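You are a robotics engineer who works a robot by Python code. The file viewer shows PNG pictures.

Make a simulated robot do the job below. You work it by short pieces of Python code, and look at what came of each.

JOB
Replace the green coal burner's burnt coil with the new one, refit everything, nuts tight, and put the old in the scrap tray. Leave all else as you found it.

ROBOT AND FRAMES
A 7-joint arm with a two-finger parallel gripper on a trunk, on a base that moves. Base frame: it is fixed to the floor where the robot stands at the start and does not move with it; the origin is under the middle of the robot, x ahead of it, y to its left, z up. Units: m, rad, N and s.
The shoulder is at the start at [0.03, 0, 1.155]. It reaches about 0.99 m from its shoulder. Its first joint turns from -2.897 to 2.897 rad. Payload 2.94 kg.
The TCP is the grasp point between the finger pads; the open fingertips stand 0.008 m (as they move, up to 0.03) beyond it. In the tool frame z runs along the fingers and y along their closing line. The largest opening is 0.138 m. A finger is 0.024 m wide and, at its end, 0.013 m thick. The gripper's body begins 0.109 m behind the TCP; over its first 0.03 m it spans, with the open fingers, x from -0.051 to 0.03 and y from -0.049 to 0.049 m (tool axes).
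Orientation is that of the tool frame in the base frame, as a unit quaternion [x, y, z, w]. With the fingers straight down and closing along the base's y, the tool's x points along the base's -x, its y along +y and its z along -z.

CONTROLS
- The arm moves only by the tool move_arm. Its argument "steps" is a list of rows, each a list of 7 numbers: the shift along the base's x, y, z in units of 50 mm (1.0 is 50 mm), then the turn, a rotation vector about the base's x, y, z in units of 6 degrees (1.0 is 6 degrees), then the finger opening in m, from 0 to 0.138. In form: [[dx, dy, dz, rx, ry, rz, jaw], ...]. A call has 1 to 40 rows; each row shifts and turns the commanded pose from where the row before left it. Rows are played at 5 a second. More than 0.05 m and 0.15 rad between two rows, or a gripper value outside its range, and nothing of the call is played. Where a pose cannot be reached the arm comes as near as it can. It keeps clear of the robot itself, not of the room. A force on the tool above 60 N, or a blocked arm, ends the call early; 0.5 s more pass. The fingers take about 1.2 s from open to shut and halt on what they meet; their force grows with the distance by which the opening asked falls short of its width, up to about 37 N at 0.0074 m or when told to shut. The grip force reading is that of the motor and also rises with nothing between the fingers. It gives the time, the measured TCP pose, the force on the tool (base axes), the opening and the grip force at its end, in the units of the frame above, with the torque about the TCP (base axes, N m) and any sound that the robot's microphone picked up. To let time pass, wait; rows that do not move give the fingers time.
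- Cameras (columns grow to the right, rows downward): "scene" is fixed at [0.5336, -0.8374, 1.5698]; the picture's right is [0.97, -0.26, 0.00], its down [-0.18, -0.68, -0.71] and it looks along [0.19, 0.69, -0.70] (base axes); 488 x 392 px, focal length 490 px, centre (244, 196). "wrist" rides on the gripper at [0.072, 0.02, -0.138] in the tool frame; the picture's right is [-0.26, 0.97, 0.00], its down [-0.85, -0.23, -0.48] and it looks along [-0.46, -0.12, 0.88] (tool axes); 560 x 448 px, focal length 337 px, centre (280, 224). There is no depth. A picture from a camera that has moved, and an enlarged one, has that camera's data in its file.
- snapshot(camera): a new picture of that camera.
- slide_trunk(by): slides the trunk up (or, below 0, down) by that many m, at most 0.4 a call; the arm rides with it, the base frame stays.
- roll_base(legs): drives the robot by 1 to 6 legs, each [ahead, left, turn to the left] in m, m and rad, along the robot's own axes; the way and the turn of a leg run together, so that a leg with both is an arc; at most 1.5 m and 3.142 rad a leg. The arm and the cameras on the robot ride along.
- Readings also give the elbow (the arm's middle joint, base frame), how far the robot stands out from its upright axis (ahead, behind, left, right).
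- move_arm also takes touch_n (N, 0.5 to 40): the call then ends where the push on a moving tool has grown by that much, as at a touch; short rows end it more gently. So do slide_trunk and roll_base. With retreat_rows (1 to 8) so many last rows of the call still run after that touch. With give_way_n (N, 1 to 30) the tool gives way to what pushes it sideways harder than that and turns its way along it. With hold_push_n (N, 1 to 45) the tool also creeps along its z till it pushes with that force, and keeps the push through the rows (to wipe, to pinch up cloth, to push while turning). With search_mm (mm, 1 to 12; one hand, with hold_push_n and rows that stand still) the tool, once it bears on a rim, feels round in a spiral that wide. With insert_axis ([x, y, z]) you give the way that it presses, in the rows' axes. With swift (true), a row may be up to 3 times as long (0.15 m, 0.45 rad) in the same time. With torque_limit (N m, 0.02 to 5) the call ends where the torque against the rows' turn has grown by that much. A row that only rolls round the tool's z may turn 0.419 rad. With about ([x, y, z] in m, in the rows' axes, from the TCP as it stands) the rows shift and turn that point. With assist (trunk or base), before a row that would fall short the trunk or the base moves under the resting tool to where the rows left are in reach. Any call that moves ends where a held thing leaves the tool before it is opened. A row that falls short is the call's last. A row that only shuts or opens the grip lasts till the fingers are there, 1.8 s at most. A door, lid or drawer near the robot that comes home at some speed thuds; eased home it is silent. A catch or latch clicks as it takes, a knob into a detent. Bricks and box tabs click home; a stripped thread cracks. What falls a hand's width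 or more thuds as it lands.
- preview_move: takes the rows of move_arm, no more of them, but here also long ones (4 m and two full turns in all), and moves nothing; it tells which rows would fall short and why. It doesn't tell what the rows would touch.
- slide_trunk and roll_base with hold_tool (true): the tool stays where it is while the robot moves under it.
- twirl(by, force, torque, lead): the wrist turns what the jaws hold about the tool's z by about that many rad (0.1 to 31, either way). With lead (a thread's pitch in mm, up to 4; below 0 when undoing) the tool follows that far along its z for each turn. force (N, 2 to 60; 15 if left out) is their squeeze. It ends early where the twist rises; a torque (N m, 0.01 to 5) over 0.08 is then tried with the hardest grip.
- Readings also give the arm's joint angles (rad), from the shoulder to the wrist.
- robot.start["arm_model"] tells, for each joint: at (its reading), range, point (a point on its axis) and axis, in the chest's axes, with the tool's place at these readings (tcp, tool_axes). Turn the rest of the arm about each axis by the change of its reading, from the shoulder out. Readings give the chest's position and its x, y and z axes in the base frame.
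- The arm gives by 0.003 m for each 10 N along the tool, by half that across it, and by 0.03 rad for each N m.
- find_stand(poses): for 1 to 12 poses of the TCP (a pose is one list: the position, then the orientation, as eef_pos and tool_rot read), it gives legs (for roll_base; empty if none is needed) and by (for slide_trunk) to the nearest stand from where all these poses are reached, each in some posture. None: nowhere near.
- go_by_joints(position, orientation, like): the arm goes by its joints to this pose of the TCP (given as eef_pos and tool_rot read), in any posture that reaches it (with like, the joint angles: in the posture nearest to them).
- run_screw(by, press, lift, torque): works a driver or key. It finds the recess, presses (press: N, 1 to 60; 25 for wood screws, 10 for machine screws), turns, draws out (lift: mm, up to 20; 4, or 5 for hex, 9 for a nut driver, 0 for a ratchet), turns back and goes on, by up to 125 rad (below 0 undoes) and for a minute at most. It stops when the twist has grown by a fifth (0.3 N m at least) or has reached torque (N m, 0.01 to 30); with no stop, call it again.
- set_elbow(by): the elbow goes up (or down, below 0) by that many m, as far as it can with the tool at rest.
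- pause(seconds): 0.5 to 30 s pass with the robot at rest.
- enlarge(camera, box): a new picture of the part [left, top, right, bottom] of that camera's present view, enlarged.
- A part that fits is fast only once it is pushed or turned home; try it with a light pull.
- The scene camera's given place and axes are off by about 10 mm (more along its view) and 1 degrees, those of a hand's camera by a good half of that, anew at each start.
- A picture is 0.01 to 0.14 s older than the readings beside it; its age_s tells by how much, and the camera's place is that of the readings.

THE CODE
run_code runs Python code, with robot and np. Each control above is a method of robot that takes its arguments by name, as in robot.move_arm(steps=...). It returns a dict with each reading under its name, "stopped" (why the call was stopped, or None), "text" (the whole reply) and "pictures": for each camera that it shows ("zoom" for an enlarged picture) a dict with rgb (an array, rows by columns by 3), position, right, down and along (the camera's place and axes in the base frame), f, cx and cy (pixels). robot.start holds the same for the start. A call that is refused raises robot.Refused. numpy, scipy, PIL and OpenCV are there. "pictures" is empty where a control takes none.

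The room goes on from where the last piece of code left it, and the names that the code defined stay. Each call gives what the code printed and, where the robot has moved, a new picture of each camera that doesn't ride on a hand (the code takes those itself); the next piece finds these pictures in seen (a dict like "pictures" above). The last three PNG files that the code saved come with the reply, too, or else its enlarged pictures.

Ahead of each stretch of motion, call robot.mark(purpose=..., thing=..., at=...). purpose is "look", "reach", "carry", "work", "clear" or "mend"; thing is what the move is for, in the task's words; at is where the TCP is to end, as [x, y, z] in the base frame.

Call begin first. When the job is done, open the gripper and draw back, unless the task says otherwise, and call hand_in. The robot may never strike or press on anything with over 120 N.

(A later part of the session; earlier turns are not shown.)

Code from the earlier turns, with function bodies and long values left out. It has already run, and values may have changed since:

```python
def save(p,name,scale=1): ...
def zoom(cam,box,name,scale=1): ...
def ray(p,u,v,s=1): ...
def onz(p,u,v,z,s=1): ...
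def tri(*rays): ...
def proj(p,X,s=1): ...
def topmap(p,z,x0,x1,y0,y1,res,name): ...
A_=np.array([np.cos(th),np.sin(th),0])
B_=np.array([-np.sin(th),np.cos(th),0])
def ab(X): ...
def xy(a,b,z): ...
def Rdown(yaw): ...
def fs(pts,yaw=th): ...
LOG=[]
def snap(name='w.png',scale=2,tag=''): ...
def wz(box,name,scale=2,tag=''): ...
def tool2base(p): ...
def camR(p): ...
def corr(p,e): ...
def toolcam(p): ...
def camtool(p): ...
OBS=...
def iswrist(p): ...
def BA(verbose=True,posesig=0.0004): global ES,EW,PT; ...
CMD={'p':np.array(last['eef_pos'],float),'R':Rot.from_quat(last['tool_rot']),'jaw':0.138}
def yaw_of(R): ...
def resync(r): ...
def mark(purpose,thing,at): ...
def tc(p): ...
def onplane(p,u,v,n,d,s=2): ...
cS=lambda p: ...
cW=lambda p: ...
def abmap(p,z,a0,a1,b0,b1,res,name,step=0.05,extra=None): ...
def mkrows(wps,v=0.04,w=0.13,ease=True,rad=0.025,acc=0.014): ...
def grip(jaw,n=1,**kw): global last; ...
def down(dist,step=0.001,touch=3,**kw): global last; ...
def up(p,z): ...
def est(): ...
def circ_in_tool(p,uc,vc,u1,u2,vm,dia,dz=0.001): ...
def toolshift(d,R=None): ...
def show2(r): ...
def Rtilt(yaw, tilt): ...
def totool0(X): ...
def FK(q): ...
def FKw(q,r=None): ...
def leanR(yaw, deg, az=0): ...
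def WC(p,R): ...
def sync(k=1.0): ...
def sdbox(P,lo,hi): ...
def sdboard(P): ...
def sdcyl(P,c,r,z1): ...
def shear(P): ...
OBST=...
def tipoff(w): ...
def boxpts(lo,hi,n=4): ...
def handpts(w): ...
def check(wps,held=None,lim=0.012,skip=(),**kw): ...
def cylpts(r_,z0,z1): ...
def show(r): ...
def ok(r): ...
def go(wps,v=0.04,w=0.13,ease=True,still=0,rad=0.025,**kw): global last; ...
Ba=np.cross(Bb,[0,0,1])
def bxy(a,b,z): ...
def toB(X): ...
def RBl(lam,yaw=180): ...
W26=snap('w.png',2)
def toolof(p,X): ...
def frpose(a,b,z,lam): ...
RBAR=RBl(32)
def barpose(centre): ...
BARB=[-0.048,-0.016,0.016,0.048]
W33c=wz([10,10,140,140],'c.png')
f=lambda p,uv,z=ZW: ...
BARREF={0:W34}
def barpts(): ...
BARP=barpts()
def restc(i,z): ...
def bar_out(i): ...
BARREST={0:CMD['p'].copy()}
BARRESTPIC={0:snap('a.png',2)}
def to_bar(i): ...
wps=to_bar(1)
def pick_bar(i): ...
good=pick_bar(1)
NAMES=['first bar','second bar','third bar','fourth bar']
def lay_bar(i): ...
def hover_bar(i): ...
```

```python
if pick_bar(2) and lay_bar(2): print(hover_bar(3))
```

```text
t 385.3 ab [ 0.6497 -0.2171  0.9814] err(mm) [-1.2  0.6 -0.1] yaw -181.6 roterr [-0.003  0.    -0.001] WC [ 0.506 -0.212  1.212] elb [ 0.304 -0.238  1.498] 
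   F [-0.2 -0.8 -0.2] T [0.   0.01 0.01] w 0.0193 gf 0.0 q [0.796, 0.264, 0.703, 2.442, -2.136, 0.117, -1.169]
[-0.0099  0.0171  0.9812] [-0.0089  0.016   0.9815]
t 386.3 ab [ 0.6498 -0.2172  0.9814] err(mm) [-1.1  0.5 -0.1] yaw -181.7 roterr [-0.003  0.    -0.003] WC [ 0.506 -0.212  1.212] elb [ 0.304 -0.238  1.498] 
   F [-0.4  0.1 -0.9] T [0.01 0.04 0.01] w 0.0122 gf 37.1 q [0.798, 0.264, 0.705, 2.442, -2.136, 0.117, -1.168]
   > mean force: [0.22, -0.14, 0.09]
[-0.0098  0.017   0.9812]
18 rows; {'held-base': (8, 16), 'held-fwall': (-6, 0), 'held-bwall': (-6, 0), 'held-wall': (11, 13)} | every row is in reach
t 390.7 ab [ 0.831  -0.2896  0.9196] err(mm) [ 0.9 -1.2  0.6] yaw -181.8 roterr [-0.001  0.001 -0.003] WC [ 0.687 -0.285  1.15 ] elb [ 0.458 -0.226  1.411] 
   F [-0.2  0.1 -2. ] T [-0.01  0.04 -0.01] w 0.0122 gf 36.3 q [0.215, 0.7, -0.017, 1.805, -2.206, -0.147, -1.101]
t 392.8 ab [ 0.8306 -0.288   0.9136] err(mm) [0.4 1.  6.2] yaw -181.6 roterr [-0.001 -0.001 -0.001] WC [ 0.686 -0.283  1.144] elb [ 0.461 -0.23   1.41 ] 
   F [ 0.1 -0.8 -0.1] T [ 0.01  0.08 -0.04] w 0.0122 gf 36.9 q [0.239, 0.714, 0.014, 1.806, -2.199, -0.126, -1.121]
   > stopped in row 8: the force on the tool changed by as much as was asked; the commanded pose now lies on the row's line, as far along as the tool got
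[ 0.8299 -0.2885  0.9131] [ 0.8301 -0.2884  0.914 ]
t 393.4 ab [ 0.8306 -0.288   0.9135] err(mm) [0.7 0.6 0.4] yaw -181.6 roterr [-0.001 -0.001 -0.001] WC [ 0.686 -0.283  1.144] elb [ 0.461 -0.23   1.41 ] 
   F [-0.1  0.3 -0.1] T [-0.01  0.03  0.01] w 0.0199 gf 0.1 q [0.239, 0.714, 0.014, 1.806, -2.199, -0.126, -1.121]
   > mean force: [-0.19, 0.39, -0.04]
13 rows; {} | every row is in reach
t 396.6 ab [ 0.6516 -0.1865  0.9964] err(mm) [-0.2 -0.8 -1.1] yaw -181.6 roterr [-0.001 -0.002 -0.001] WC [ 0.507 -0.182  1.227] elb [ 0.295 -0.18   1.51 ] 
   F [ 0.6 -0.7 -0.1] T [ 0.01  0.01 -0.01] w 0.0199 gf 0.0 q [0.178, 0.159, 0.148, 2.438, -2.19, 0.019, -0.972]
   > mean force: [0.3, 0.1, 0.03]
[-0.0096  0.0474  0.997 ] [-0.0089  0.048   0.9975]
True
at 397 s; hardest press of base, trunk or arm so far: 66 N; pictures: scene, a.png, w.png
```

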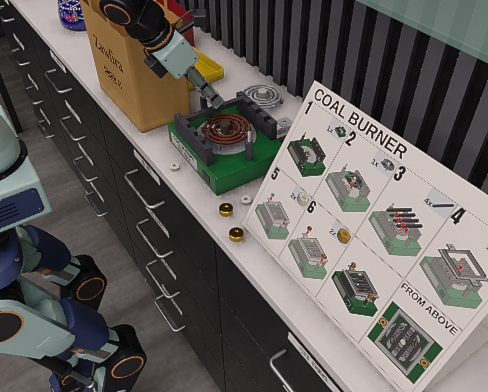

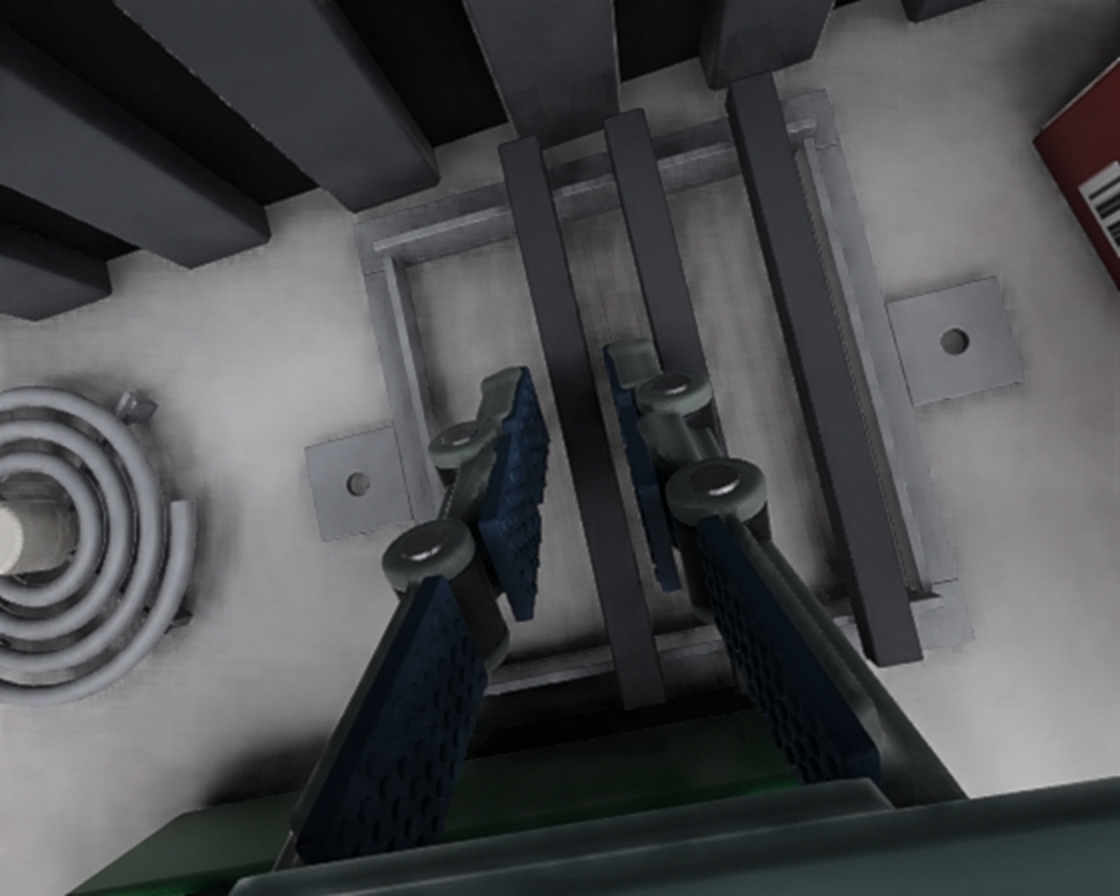

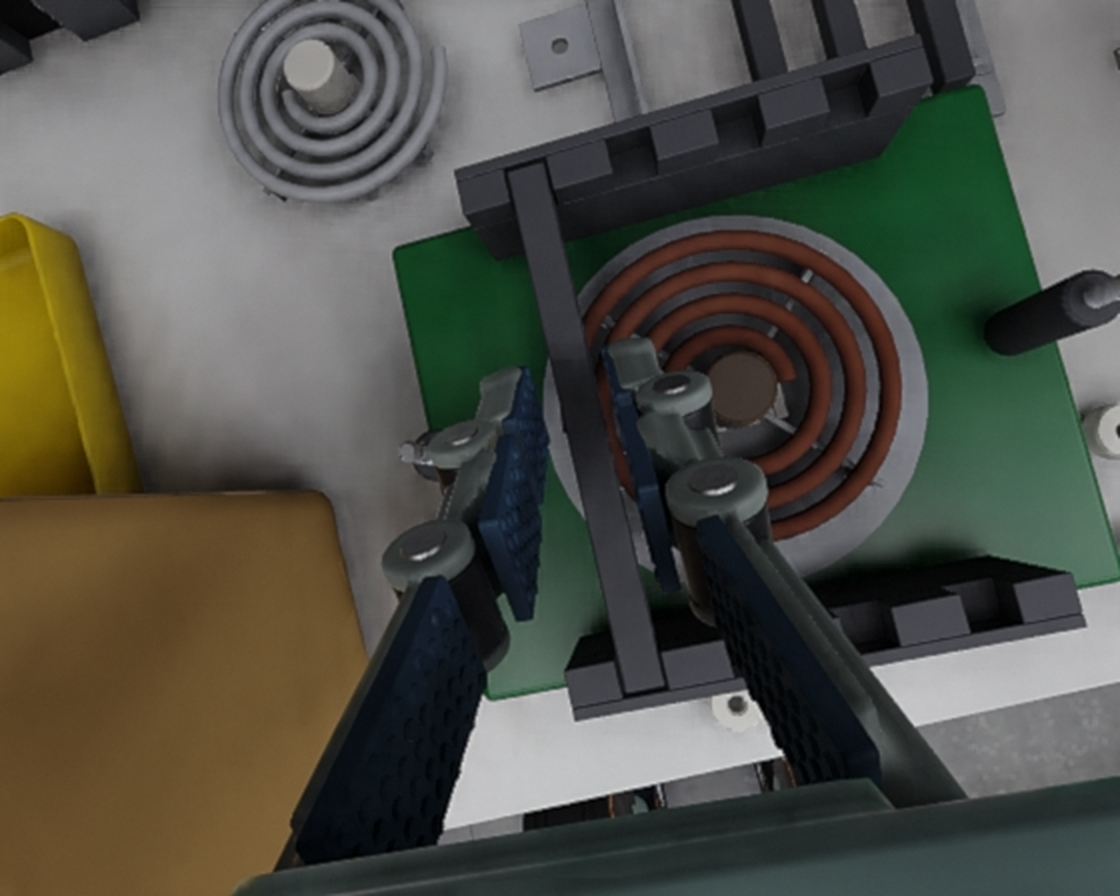

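```python
W37=LOG[-2] if False else snap(None)
W37a=wz([265,95,475,305],'b.png'); W37b=wz([100,0,240,110],'c.png')
if pick_bar(3): print(lay_bar(3))
```

```text
t 397.9 ab [ 0.654  -0.1839  0.9845] err(mm) [2.2 1.9 3. ] yaw -181.6 roterr [-0.003  0.    -0.001] WC [ 0.51  -0.179  1.215] elb [ 0.311 -0.198  1.504] 
   F [ 0.3  0.1 -0.2] T [ 0.01 -0.03  0.02] w 0.0191 gf 0.0 q [0.374, 0.213, 0.365, 2.442, -2.286, 0.089, -0.89]
[-0.0081  0.0489  0.9836] [-0.0089  0.048   0.9815]
t 398.9 ab [ 0.6529 -0.1853  0.9844] err(mm) [1.1 0.4 2.9] yaw -181.6 roterr [-0.001  0.001 -0.001] WC [ 0.509 -0.181  1.215] elb [ 0.315 -0.196  1.505] 
   F [ 0.9 -0.1 -0.7] T [-0.01 -0.07 -0.02] w 0.0119 gf 36.9 q [0.375, 0.213, 0.367, 2.442, -2.288, 0.091, -0.888]
   > mean force: [0.31, -0.29, 0.1]
[-0.0081  0.0487  0.9843]
18 rows; {'held-base': (9, 16), 'held-fwall': (-7, 0), 'held-bwall': (-7, 0), 'held-wall': (10, 13)} | every row is in reach
t 403.2 ab [ 0.8308 -0.2557  0.9197] err(mm) [-0.2  0.8  0.7] yaw -181.7 roterr [-0.002  0.002 -0.001] WC [ 0.687 -0.251  1.151] elb [ 0.467 -0.181  1.413] 
   F [-0.2  0.4 -1.8] T [0.03 0.01 0.06] w 0.0119 gf 36.6 q [0.007, 0.702, -0.201, 1.824, -1.906, -0.192, -1.279]
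t 405.4 ab [ 0.8314 -0.2545  0.915 ] err(mm) [0.2 1.7 7.5] yaw -181.6 roterr [-0.003 -0.002 -0.001] WC [ 0.687 -0.249  1.146] elb [ 0.463 -0.183  1.413] 
   F [-0.6 -0.6 -1.1] T [-0.01  0.01  0.04] w 0.0119 gf 36.4 q [0.037, 0.707, -0.162, 1.827, -1.88, -0.171, -1.321]
   > stopped in row 9: the force on the tool changed by as much as was asked; the commanded pose now lies on the row's line, as far along as the tool got
[ 0.8311 -0.2552  0.9157] [ 0.831  -0.2564  0.914 ]
t 406.0 ab [ 0.8315 -0.2546  0.9151] err(mm) [ 0.4  0.6 -0.6] yaw -181.6 roterr [-0.003 -0.002 -0.001] WC [ 0.687 -0.249  1.146] elb [ 0.463 -0.183  1.413] 
   F [0.1 0.9 0.3] T [ 0.04 -0.03 -0.03] w 0.0199 gf 0.0 q [0.037, 0.707, -0.162, 1.827, -1.88, -0.171, -1.321]
   > mean force: [-0.18, -0.1, -0.08]
True
at 406 s; hardest press of base, trunk or arm so far: 66 N; pictures: scene, b.png, c.png, a.png
```

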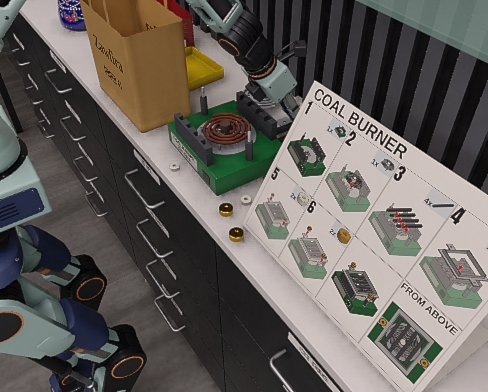

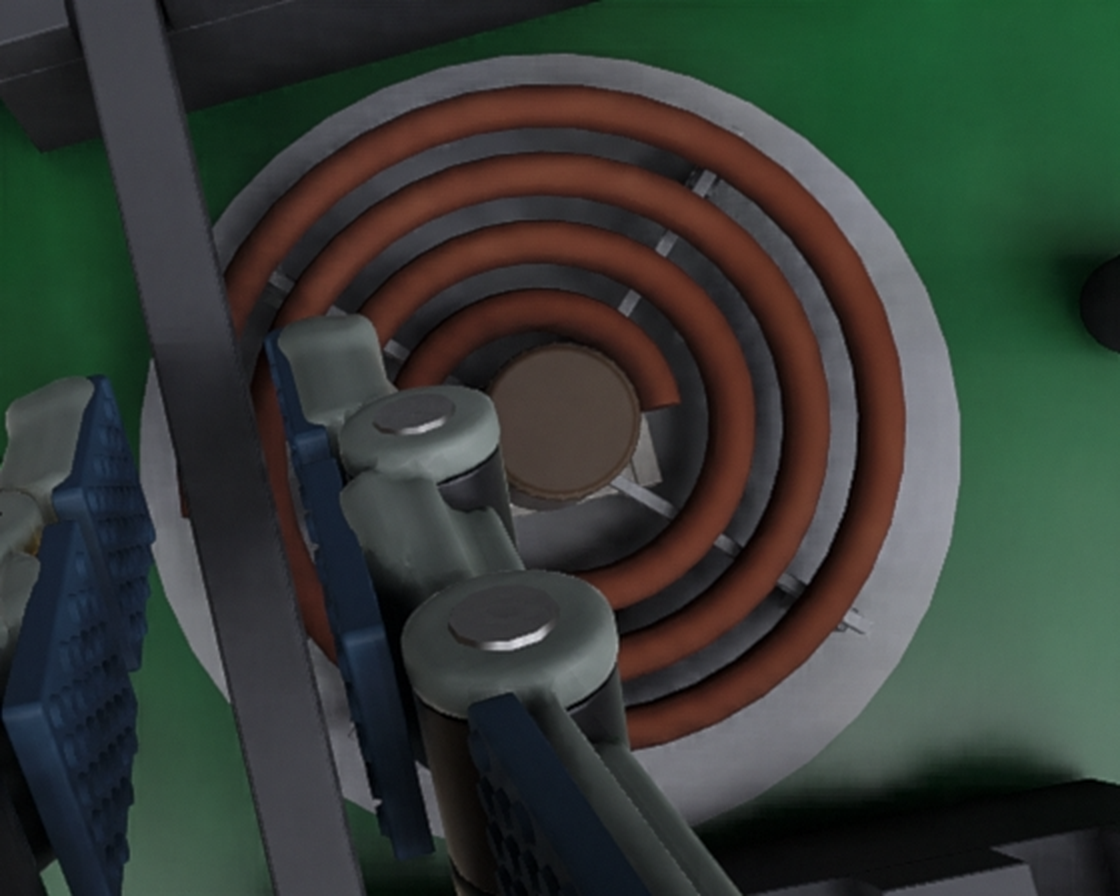

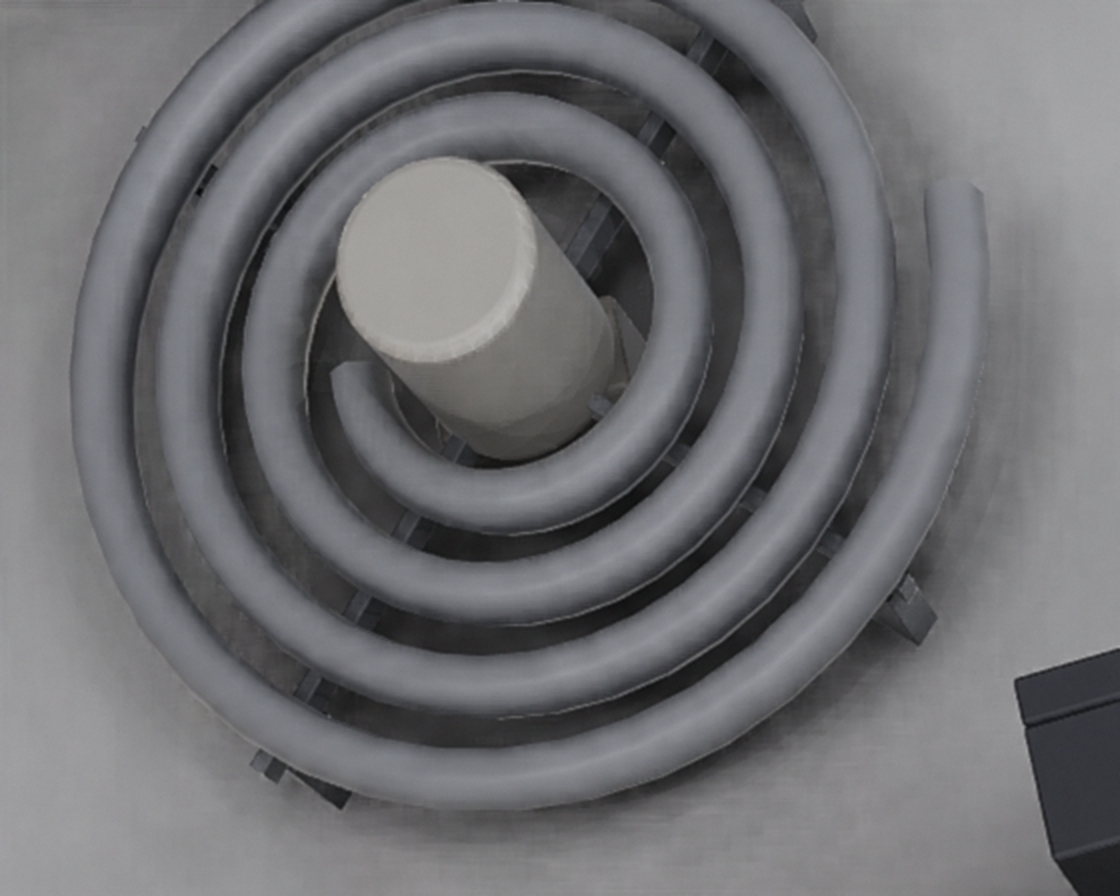

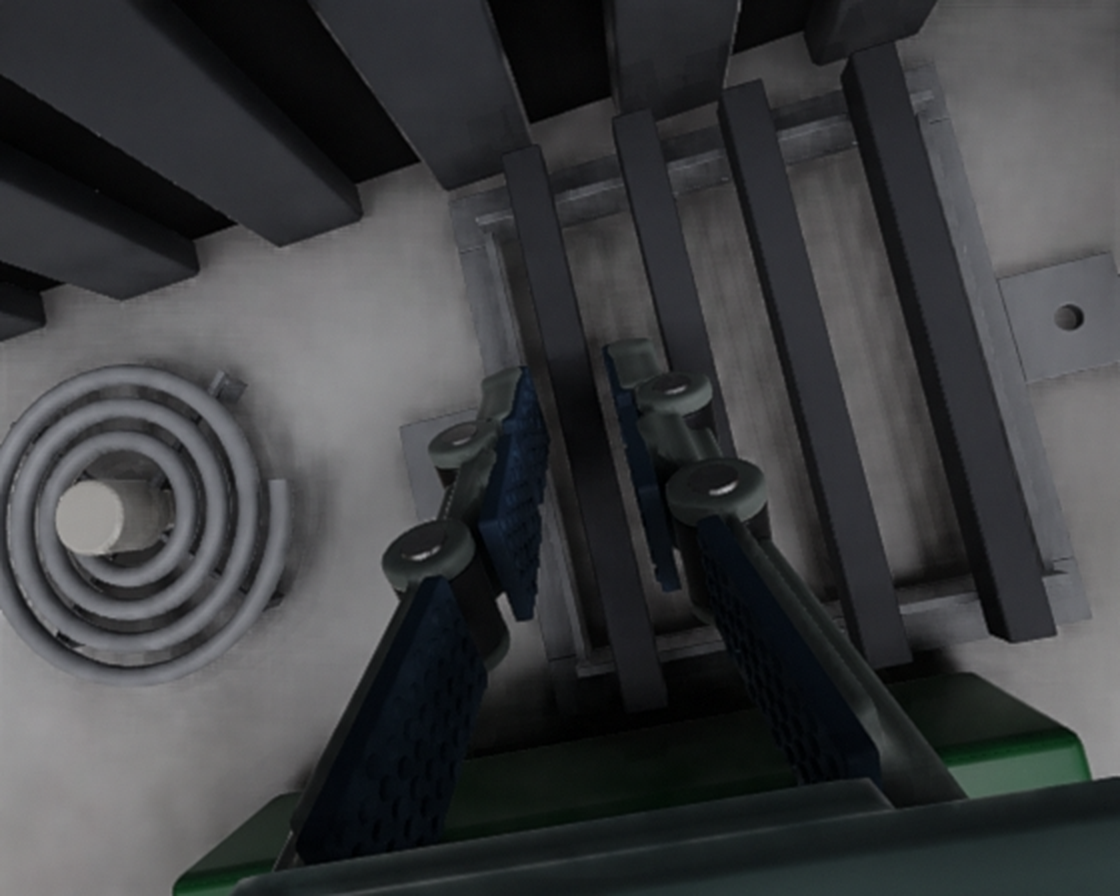

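```python
W38=snap(None); W38a=wz([0,170,170,350],None)
Sq=zoom('scene',[195,100,265,160],'a.png',2)
Sq2=zoom('scene',[290,138,330,174],'b.png',2)
Sq3=zoom('scene',[330,150,400,206],'c.png',2)
```

```text
at 406 s; hardest press of base, trunk or arm so far: 66 N; pictures: a.png, b.png, c.png
```

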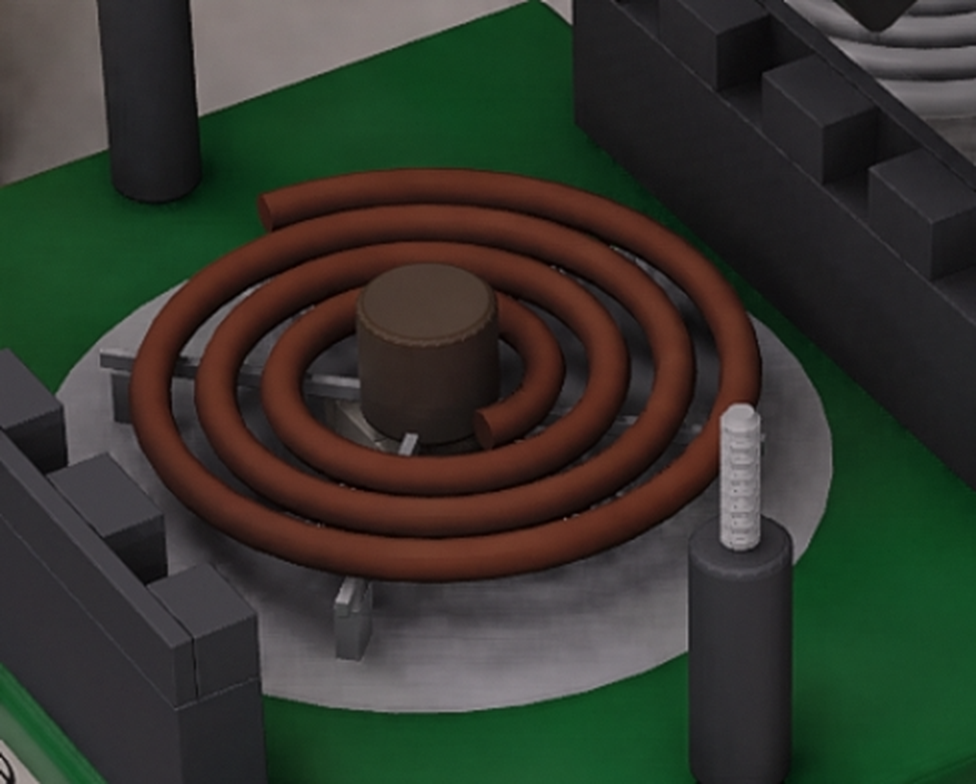

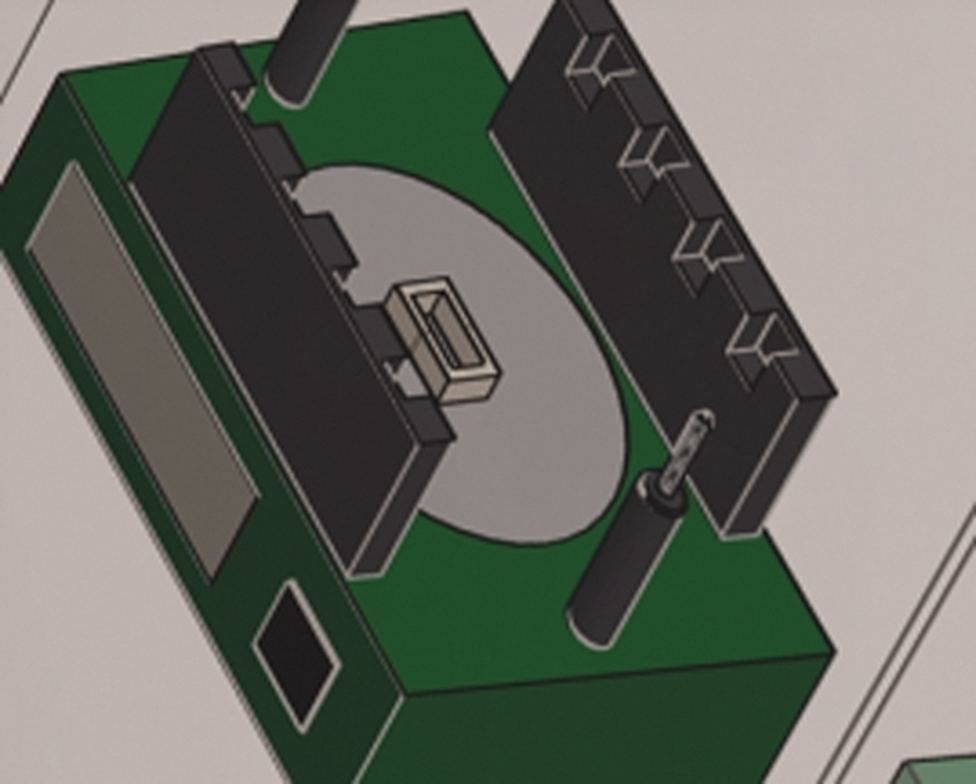

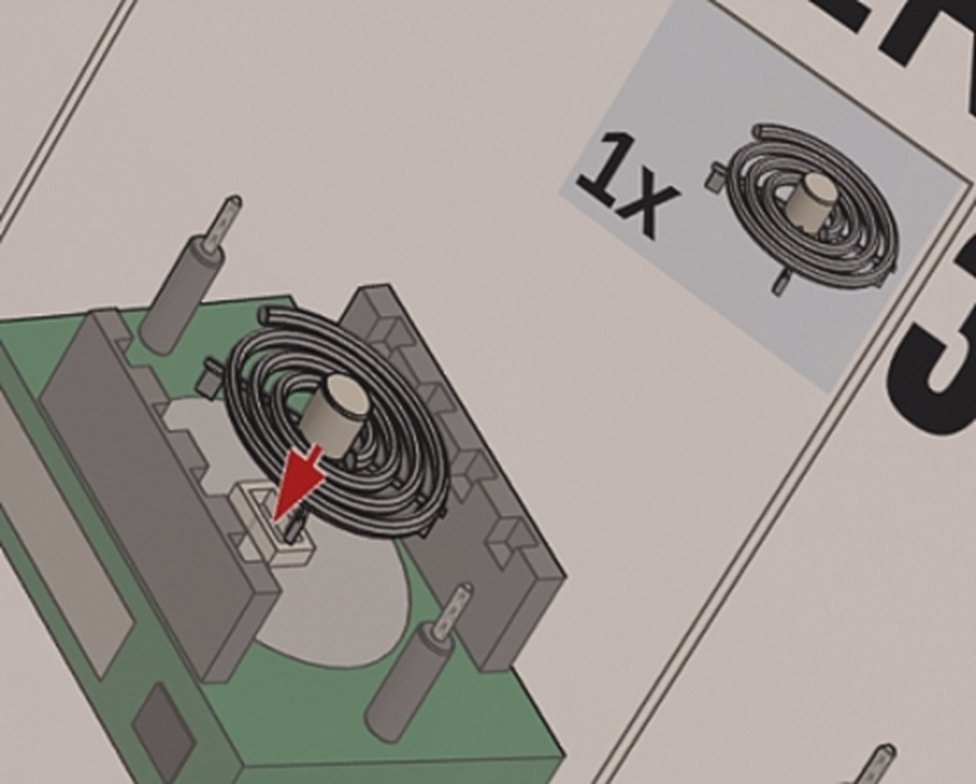

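```python
Sk=zoom('scene',[0,180,220,392],'a.png',2)
axC=(bxy(0,0,0),np.array([0,0,1.]))
print('old knob top',tri(ray(cS(Sq),428,301,2),axC), 'leg foot',toB(onz(cS(Sq),349,659,0.9095,2)))
OBS['newknob'].append((W37b,432,254)); OBS['newknob'].append((W33c,392,379))
print(ab(tri(*[ray(cW(p),u,v,2) for p,u,v in OBS['newknob'] if iswrist(p)]+[ray(cW(W38),86,516,2)])[0]))
_=abmap(cW(W37b),0.8725,0.78,0.92,-0.175,-0.035,0.00016,'b.png',step=0.01)
_=abmap(cW(W37a),0.924,0.59,0.73,-0.304,-0.164,0.00016,'c.png',step=0.01)
print('tray',[ab(onz(cW(W37),*uv,z,2)) for uv,z in [((72,237),0.859),((143,490),0.859),((22,218),0.885),((97,490),0.885)]])
```

```text
old knob top (array([ 0.6998, -0.0005,  0.9462]), [0.0001, 0.0001]) leg foot [-0.035  -0.0327  0.9095]
[ 0.849  -0.1034  0.8911]
tray [array([0.8279, 0.0484, 0.859 ]), array([0.694 , 0.0375, 0.859 ]), array([0.8278, 0.0498, 0.885 ]), array([0.6947, 0.0387, 0.885 ])]
at 406 s; hardest press of base, trunk or arm so far: 66 N; pictures: a.png, b.png, c.png
```

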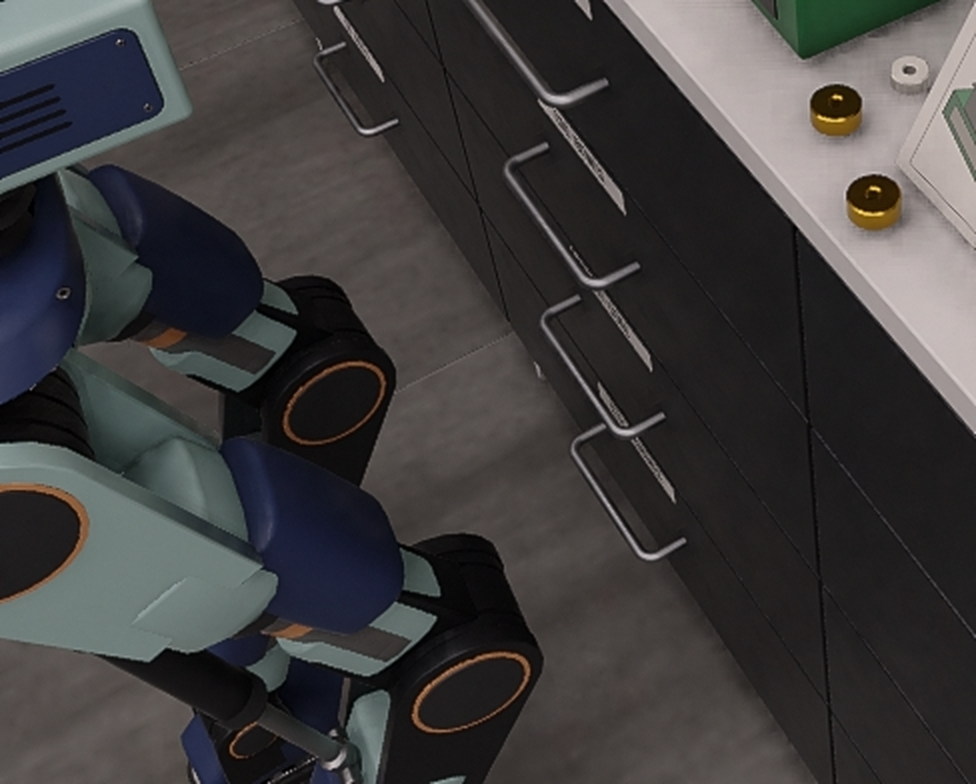

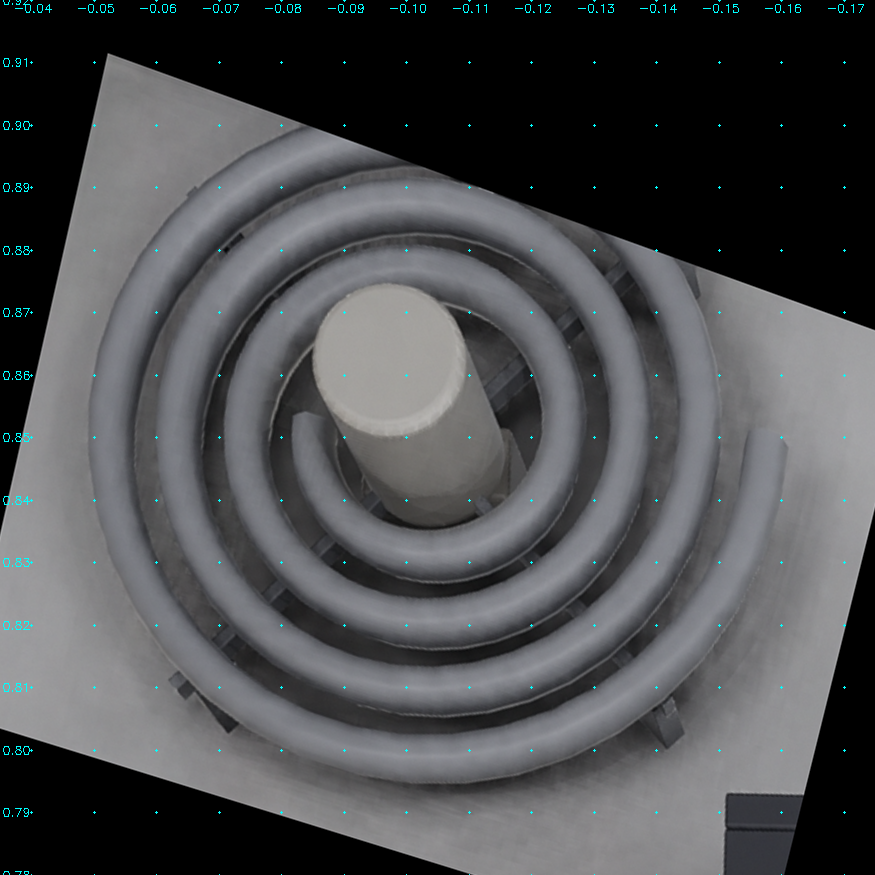

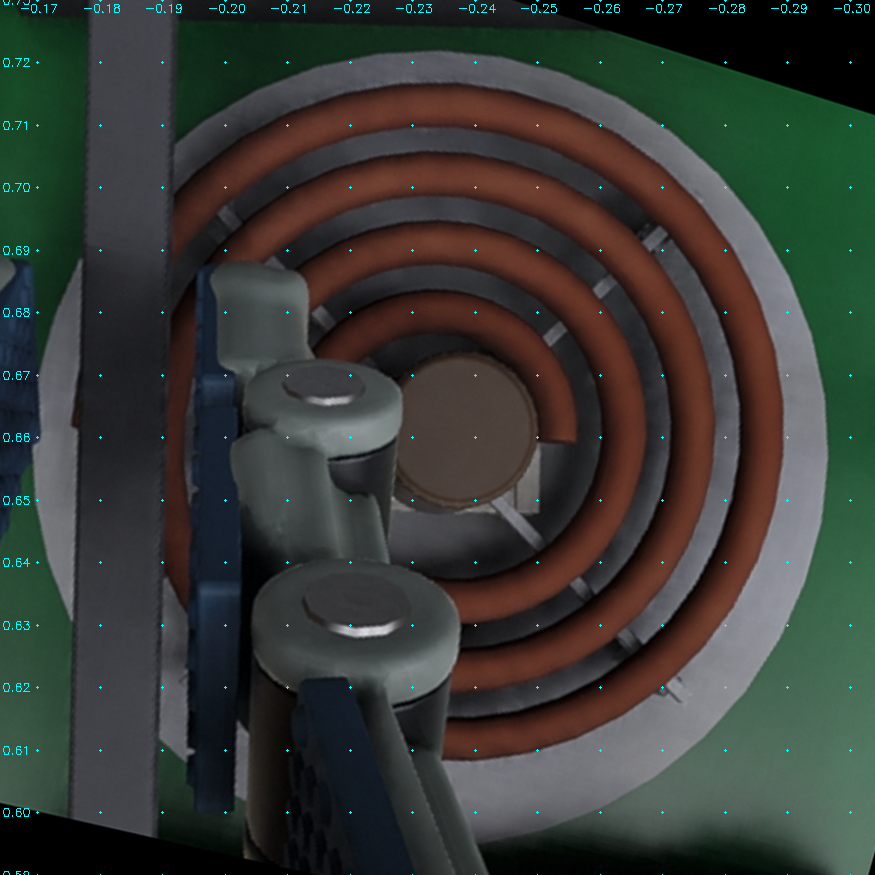

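```python
print('knee R',ab(tri(ray(cS(Sk),471,692,2),ray(cW(W26),812,722,2))[0]),tri(ray(cS(Sk),471,692,2),ray(cW(W26),812,722,2))[1])
print('knee L',ab(tri(ray(cS(Sk),335,403,2),ray(cW(W26),568,768,2))[0]),tri(ray(cS(Sk),335,403,2),ray(cW(W26),568,768,2))[1])
print('hip',ab(onplane(cS(Sk),15,540,B_,-0.34)),'knee front',ab(onplane(cS(Sk),543,655,B_,-0.31)))
def RL(psi,lam,alpha):
    # yaw psi, wrist leaned by lam toward azimuth alpha (deg, from the counter normal)
    return leanR(psi,lam,alpha-180)
def azv(al): return np.cos(np.radians(al))*A_+np.sin(np.radians(al))*B_
def knobpose(top,alpha,lam=30,psi=None):
    R=RL(alpha-180 if psi is None else psi,lam,alpha)
    tip=np.array(top)-0.0064*azv(alpha)+np.array([0,0,-0.0065])
    return tip-R.apply([0,0,0.030]),R
OBST['oldcoil']=lambda P:np.minimum(sdcyl(P,[0.6593,-0.234],0.06,0.932),sdcyl(P,[0.6593,-0.234],0.011,0.9465))
OBST['newcoil']=lambda P:np.minimum(sdcyl(P,[0.849,-0.1034],0.06,0.876),sdcyl(P,[0.849,-0.1034],0.011,0.891))
OBST['bars']=lambda P:sdbox(P,[0.75,-0.39,0.8],[0.925,-0.225,0.892])
oldtop=bxy(0,0,0.9465)
pO,RO=knobpose(oldtop,240)
print(ab(pO),ab(WC(pO,RO)))
p0=CMD['p'].copy()
wps=[(p0+[0,0,0.02],None,0.02,0.01),(up(p0,0.985)-0.015*Ba,None,0.025,0.03),(xy(0.73,-0.24,1.025),RL(168,31,158),0.03,0.03),(xy(0.65,-0.235,1.025),RL(125,11,155),0.036),(pO+[0,0,0.04],RO,0.036),(pO+[0,0,0.018],RO,0.036,0.012)]
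_=check(wps,lim=0.03)
```

```text
knee R [ 0.285  -0.3507  0.4685] [0.0092, 0.0092]
knee L [ 0.2936 -0.0929  0.4757] [0.0116, 0.0116]
hip [ 0.1207 -0.34    0.7867] knee front [ 0.3501 -0.31    0.3761]
[ 0.655  -0.2414  0.966 ] [ 0.587  -0.3592  1.2015]
27 rows; {'finger-bwall': (26, 6), 'finger-counter': (28, 0), 'finger-oldcoil': (10, 26), 'finger-bars': (-5, 0), 'knuckle-fwall': (26, 26), 'knuckle-bars': (22, 0)} | every row is in reach
at 406 s; hardest press of base, trunk or arm so far: 66 N; pictures: scene
```

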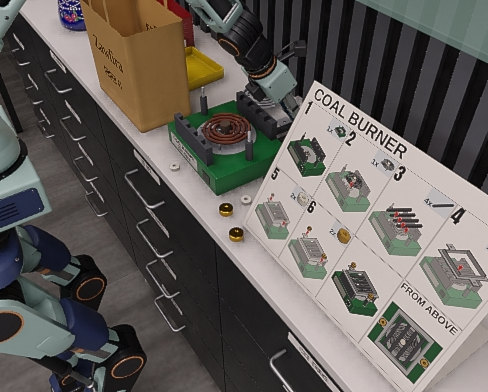

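```python
mark('reach','burnt coil',pO)
r=go(wps,still=2)
W39=snap('w.png',2); print(ab(est()[0]),ab(CMD['p']))
Sx=zoom('scene',[180,80,280,165],'b.png',2)
```

```text
t 412.0 ab [ 0.6562 -0.2409  0.9837] err(mm) [ 1.2  0.5 -0.3] yaw 59.7 roterr [ 0.001  0.002 -0.004] WC [ 0.588 -0.359  1.219] elb [ 0.45  -0.104  1.42 ] 
   F [-0.6 -0.4  0.2] T [ 0.03  0.01 -0.01] w 0.0357 gf 0.1 q [-0.382, 0.721, -1.066, 2.039, -1.876, -1.26, 0.724]
   > mean force: [0.38, -0.27, -0.48]
[ 0.6554 -0.2412  0.9832] [ 0.655  -0.2414  0.984 ]
at 412 s; hardest press of base, trunk or arm so far: 66 N; pictures: scene, w.png, b.png
```

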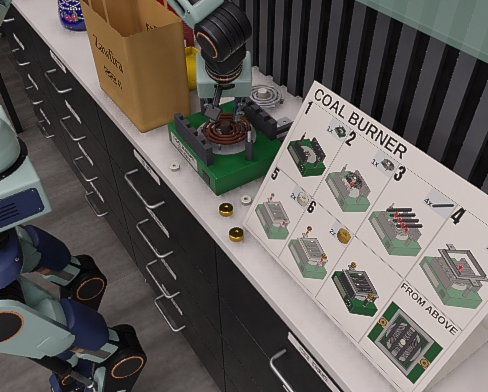

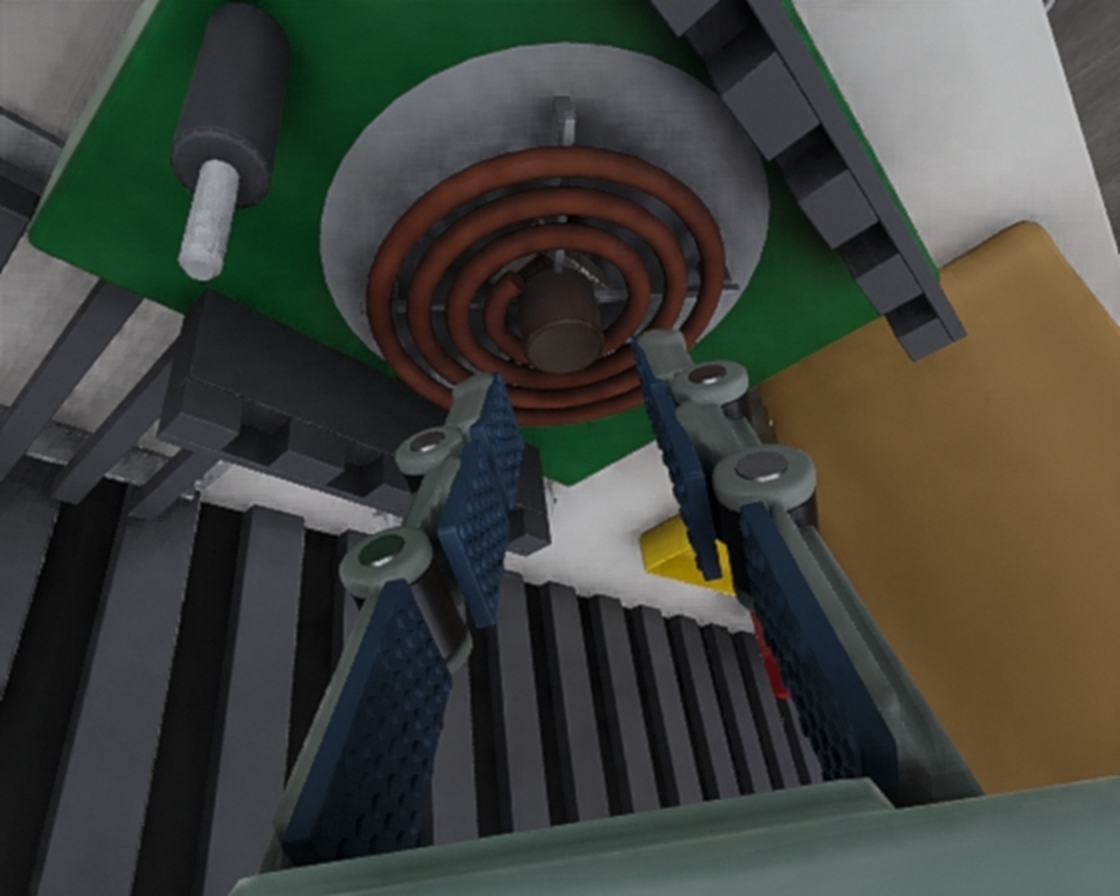

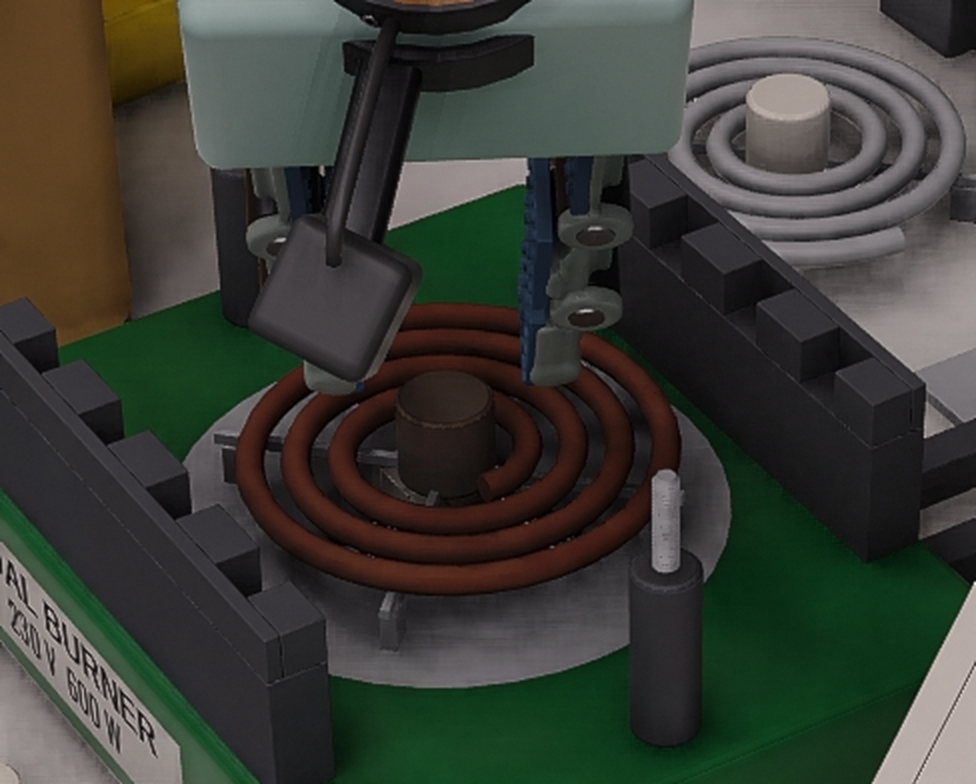

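```python
def roll_rows(Rend,ang,n,jaw):
    rv=Rend.apply([0,0,1.0])*ang/n
    return [[0,0,0]+[float(x) for x in np.degrees(rv)/6]+[jaw]]*n
def longrows(wps):
    p=CMD['p'].copy();R=CMD['R'];rows=[]
    for wp in wps:
        p2=np.array(wp[0]);R2=wp[1] if wp[1] is not None else R
        rows.append([float(x) for x in list((p2-p)/0.05)+list(np.degrees((R2*R.inv()).as_rotvec())/6)]+[0.036]);p,R=p2,R2
    return rows,R
print(robot.preview_move(steps=roll_rows(CMD['R'],-np.radians(300),10,0.036))['text'])
print(robot.preview_move(steps=roll_rows(CMD['R'],np.radians(300),10,0.036))['text'])
hov=pO+[0,0,0.018]
for lam,al,psi in [(35,142,90),(40,135,90),(45,150,90),(50,180,90),(45,120,90),(35,142,60),(45,150,60),(50,180,60)]:
    wps=[(xy(0.66,-0.25,1.05),RL((60+psi)/2,35,190)),(xy(0.66,-0.29,1.07),RL(psi,lam,al)),(xy(0.645,-0.25,1.04),RL(psi,8,170)),(hov,RO)]
    rows,R=longrows(wps)
    t=robot.preview_move(steps=rows+roll_rows(R,-np.radians(270),9,0.036))['text']
    print(lam,al,psi,t[:200].replace('\n',' | '))
```

```text
would fall short: row 9, 10 (row 9: joint 5, 7 at its end (1 is at the shoulder); short by 0.001 m and 0.244 rad; another posture of the arm reaches the last pose; with assist the robot looks for a place from which the rows are in reach)
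would fall short: row 5, 6, 7, 8, 9, 10 (row 5: joint 7 at its end (1 is at the shoulder); short by 0.0 m and 0.244 rad; another posture of the arm reaches the last pose; with assist the robot looks for a place from which the rows are in reach)
35 142 90 would fall short: row 13 (row 13: joint 5, 7 at its end (1 is at the shoulder); short by 0.001 m and 0.244 rad; another posture of the arm reaches the last pose; with assist the robot looks for a plac
40 135 90 would fall short: row 13 (row 13: joint 5, 7 at its end (1 is at the shoulder); short by 0.001 m and 0.244 rad; another posture of the arm reaches the last pose; with assist the robot looks for a plac
45 150 90 would fall short: row 13 (row 13: joint 5, 7 at its end (1 is at the shoulder); short by 0.001 m and 0.244 rad; another posture of the arm reaches the last pose; with assist the robot looks for a plac
50 180 90 would fall short: row 13 (row 13: joint 5, 7 at its end (1 is at the shoulder); short by 0.0 m and 0.244 rad; another posture of the arm reaches the last pose; with assist the robot looks for a place 
45 120 90 would fall short: row 13 (row 13: joint 5, 7 at its end (1 is at the shoulder); short by 0.0 m and 0.244 rad; another posture of the arm reaches the last pose; with assist the robot looks for a place 
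35 142 60 would fall short: row 13 (row 13: joint 5, 7 at its end (1 is at the shoulder); short by 0.001 m and 0.244 rad; another posture of the arm reaches the last pose; with assist the robot looks for a plac
45 150 60 would fall short: row 13 (row 13: joint 5, 7 at its end (1 is at the shoulder); short by 0.001 m and 0.244 rad; another posture of the arm reaches the last pose; with assist the robot looks for a plac
50 180 60 would fall short: row 13 (row 13: joint 5, 7 at its end (1 is at the shoulder); short by 0.001 m and 0.244 rad; another posture of the arm reaches the last pose; with assist the robot looks for a plac
at 412 s; hardest press of base, trunk or arm so far: 66 N; pictures: scene
```

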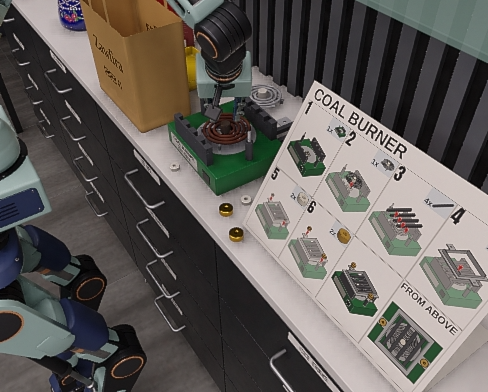

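```python
X=onz(cW(W39),563.5,346,0.9465,2); print(toB(X), 'tool',toolof(W39,X))
sync(0.6)
r=go([(pO,RO,0.032)],v=0.005,touch_n=5,still=1)
if ok(r):
    r=grip(0.0,2)
    print(ab(est()[0]),ab(pO))
    W40=snap('w.png',2)
    Sx=zoom('scene',[180,80,280,165],'b.png',2)
```

```text
[-0.0012 -0.002   0.9465] tool [ 0.0127 -0.0002  0.0346]
t 413.2 ab [ 0.6549 -0.2414  0.9666] err(mm) [-0.1  0.   0.6] yaw 59.8 roterr [ 0.001  0.001 -0.003] WC [ 0.587 -0.359  1.202] elb [ 0.46  -0.108  1.41 ] 
   F [0.3 0.1 0.3] T [ 0.   -0.02  0.04] w 0.0317 gf 0.0 q [-0.356, 0.75, -1.035, 2.046, -1.843, -1.246, 0.688]
t 414.2 ab [ 0.654  -0.2423  0.9667] err(mm) [-1.  -0.9  0.7] yaw 59.9 roterr [ 0.001  0.001 -0.001] WC [ 0.586 -0.36   1.202] elb [ 0.459 -0.107  1.411] 
   F [ 0.4 -0.4  0.6] T [-0.05 -0.02  0.04] w 0.0227 gf 36.6 q [-0.358, 0.749, -1.035, 2.051, -1.841, -1.243, 0.682]
   > mean force: [0.26, -0.5, 0.82]
[ 0.6544 -0.242   0.9674] [ 0.655  -0.2414  0.966 ]
at 414 s; hardest press of base, trunk or arm so far: 66 N; pictures: scene, w.png, b.png
```

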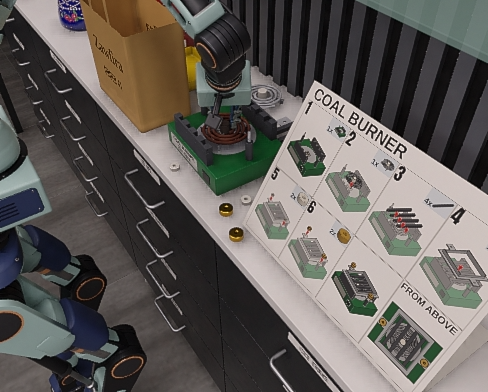

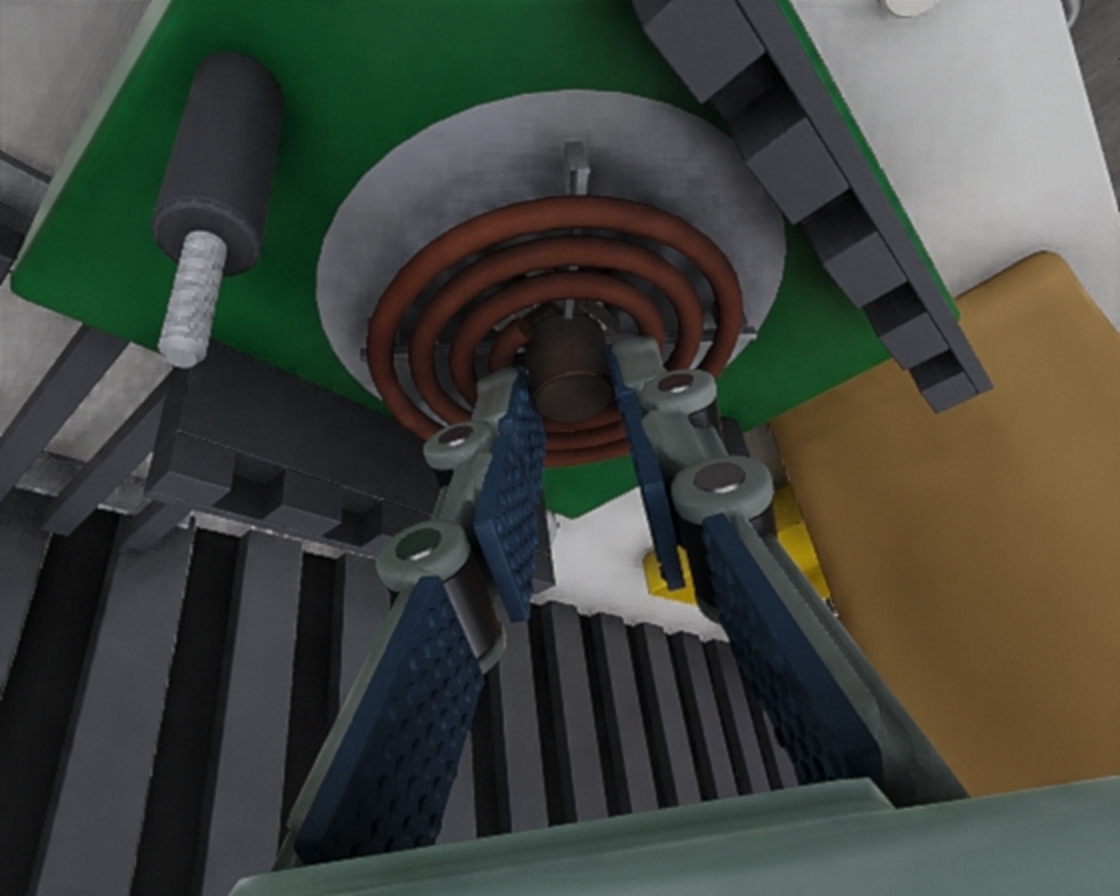

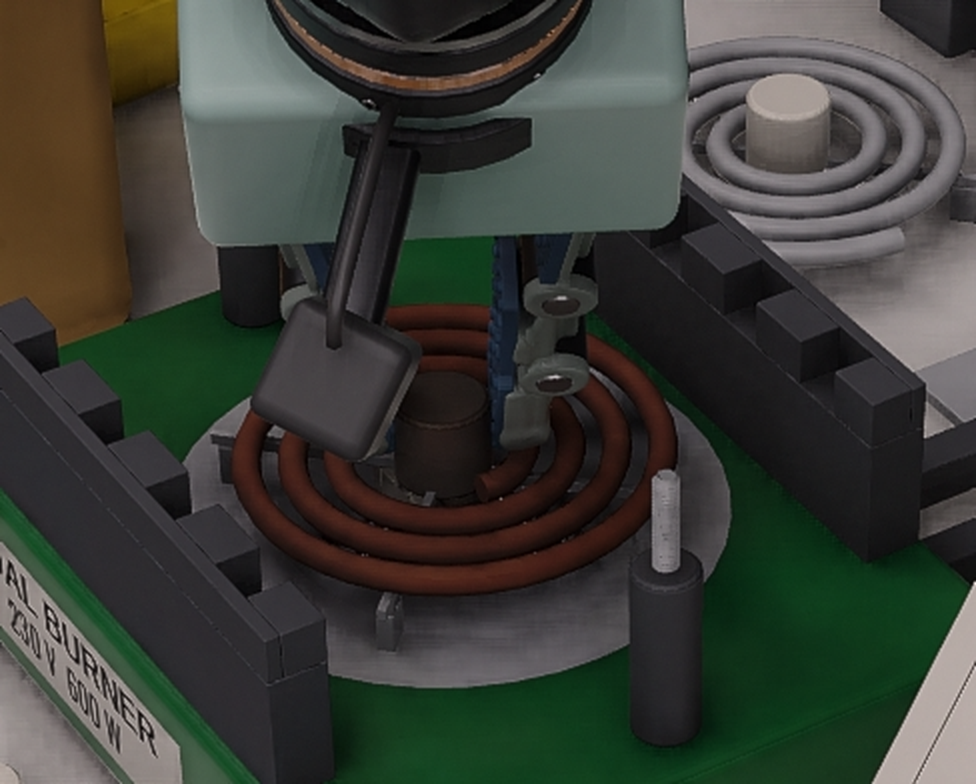

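```python
OLD_GRIP=(est()[0],CMD['R'])
mark('carry','burnt coil',knobpose(xy(0.767,0.112,0.894),265)[0])
p0=CMD['p'].copy()
r=go([(p0+[0,0,0.016],None,None,0.004)],touch_n=22)
if ok(r):
    r=go([(p0+[0,0,0.08],None,None,0.02)],still=1)
W41=snap('w.png',2)
Sx=zoom('scene',[180,60,280,165],'b.png',2)
```

```text
t 415.4 ab [ 0.6547 -0.2422  0.9819] err(mm) [-0.4 -0.8 -0.1] yaw 59.9 roterr [-0.     0.002 -0.001] WC [ 0.587 -0.36   1.218] elb [ 0.454 -0.103  1.416] 
   F [ 0.3 -0.3 -1.5] T [-0.05 -0.    0.02] w 0.0227 gf 36.8 q [-0.382, 0.731, -1.073, 2.04, -1.868, -1.267, 0.714]
t 416.9 ab [ 0.6549 -0.2427  1.0459] err(mm) [-0.1 -1.3 -0.1] yaw 59.8 roterr [ 0.001  0.004 -0.   ] WC [ 0.588 -0.361  1.281] elb [ 0.415 -0.101  1.448] 
   F [-0.  -0.1 -0.6] T [-0.03  0.    0.02] w 0.0227 gf 36.2 q [-0.459, 0.609, -1.175, 1.991, -2.005, -1.318, 0.855]
at 417 s; hardest press of base, trunk or arm so far: 66 N; pictures: scene, w.png, b.png
```

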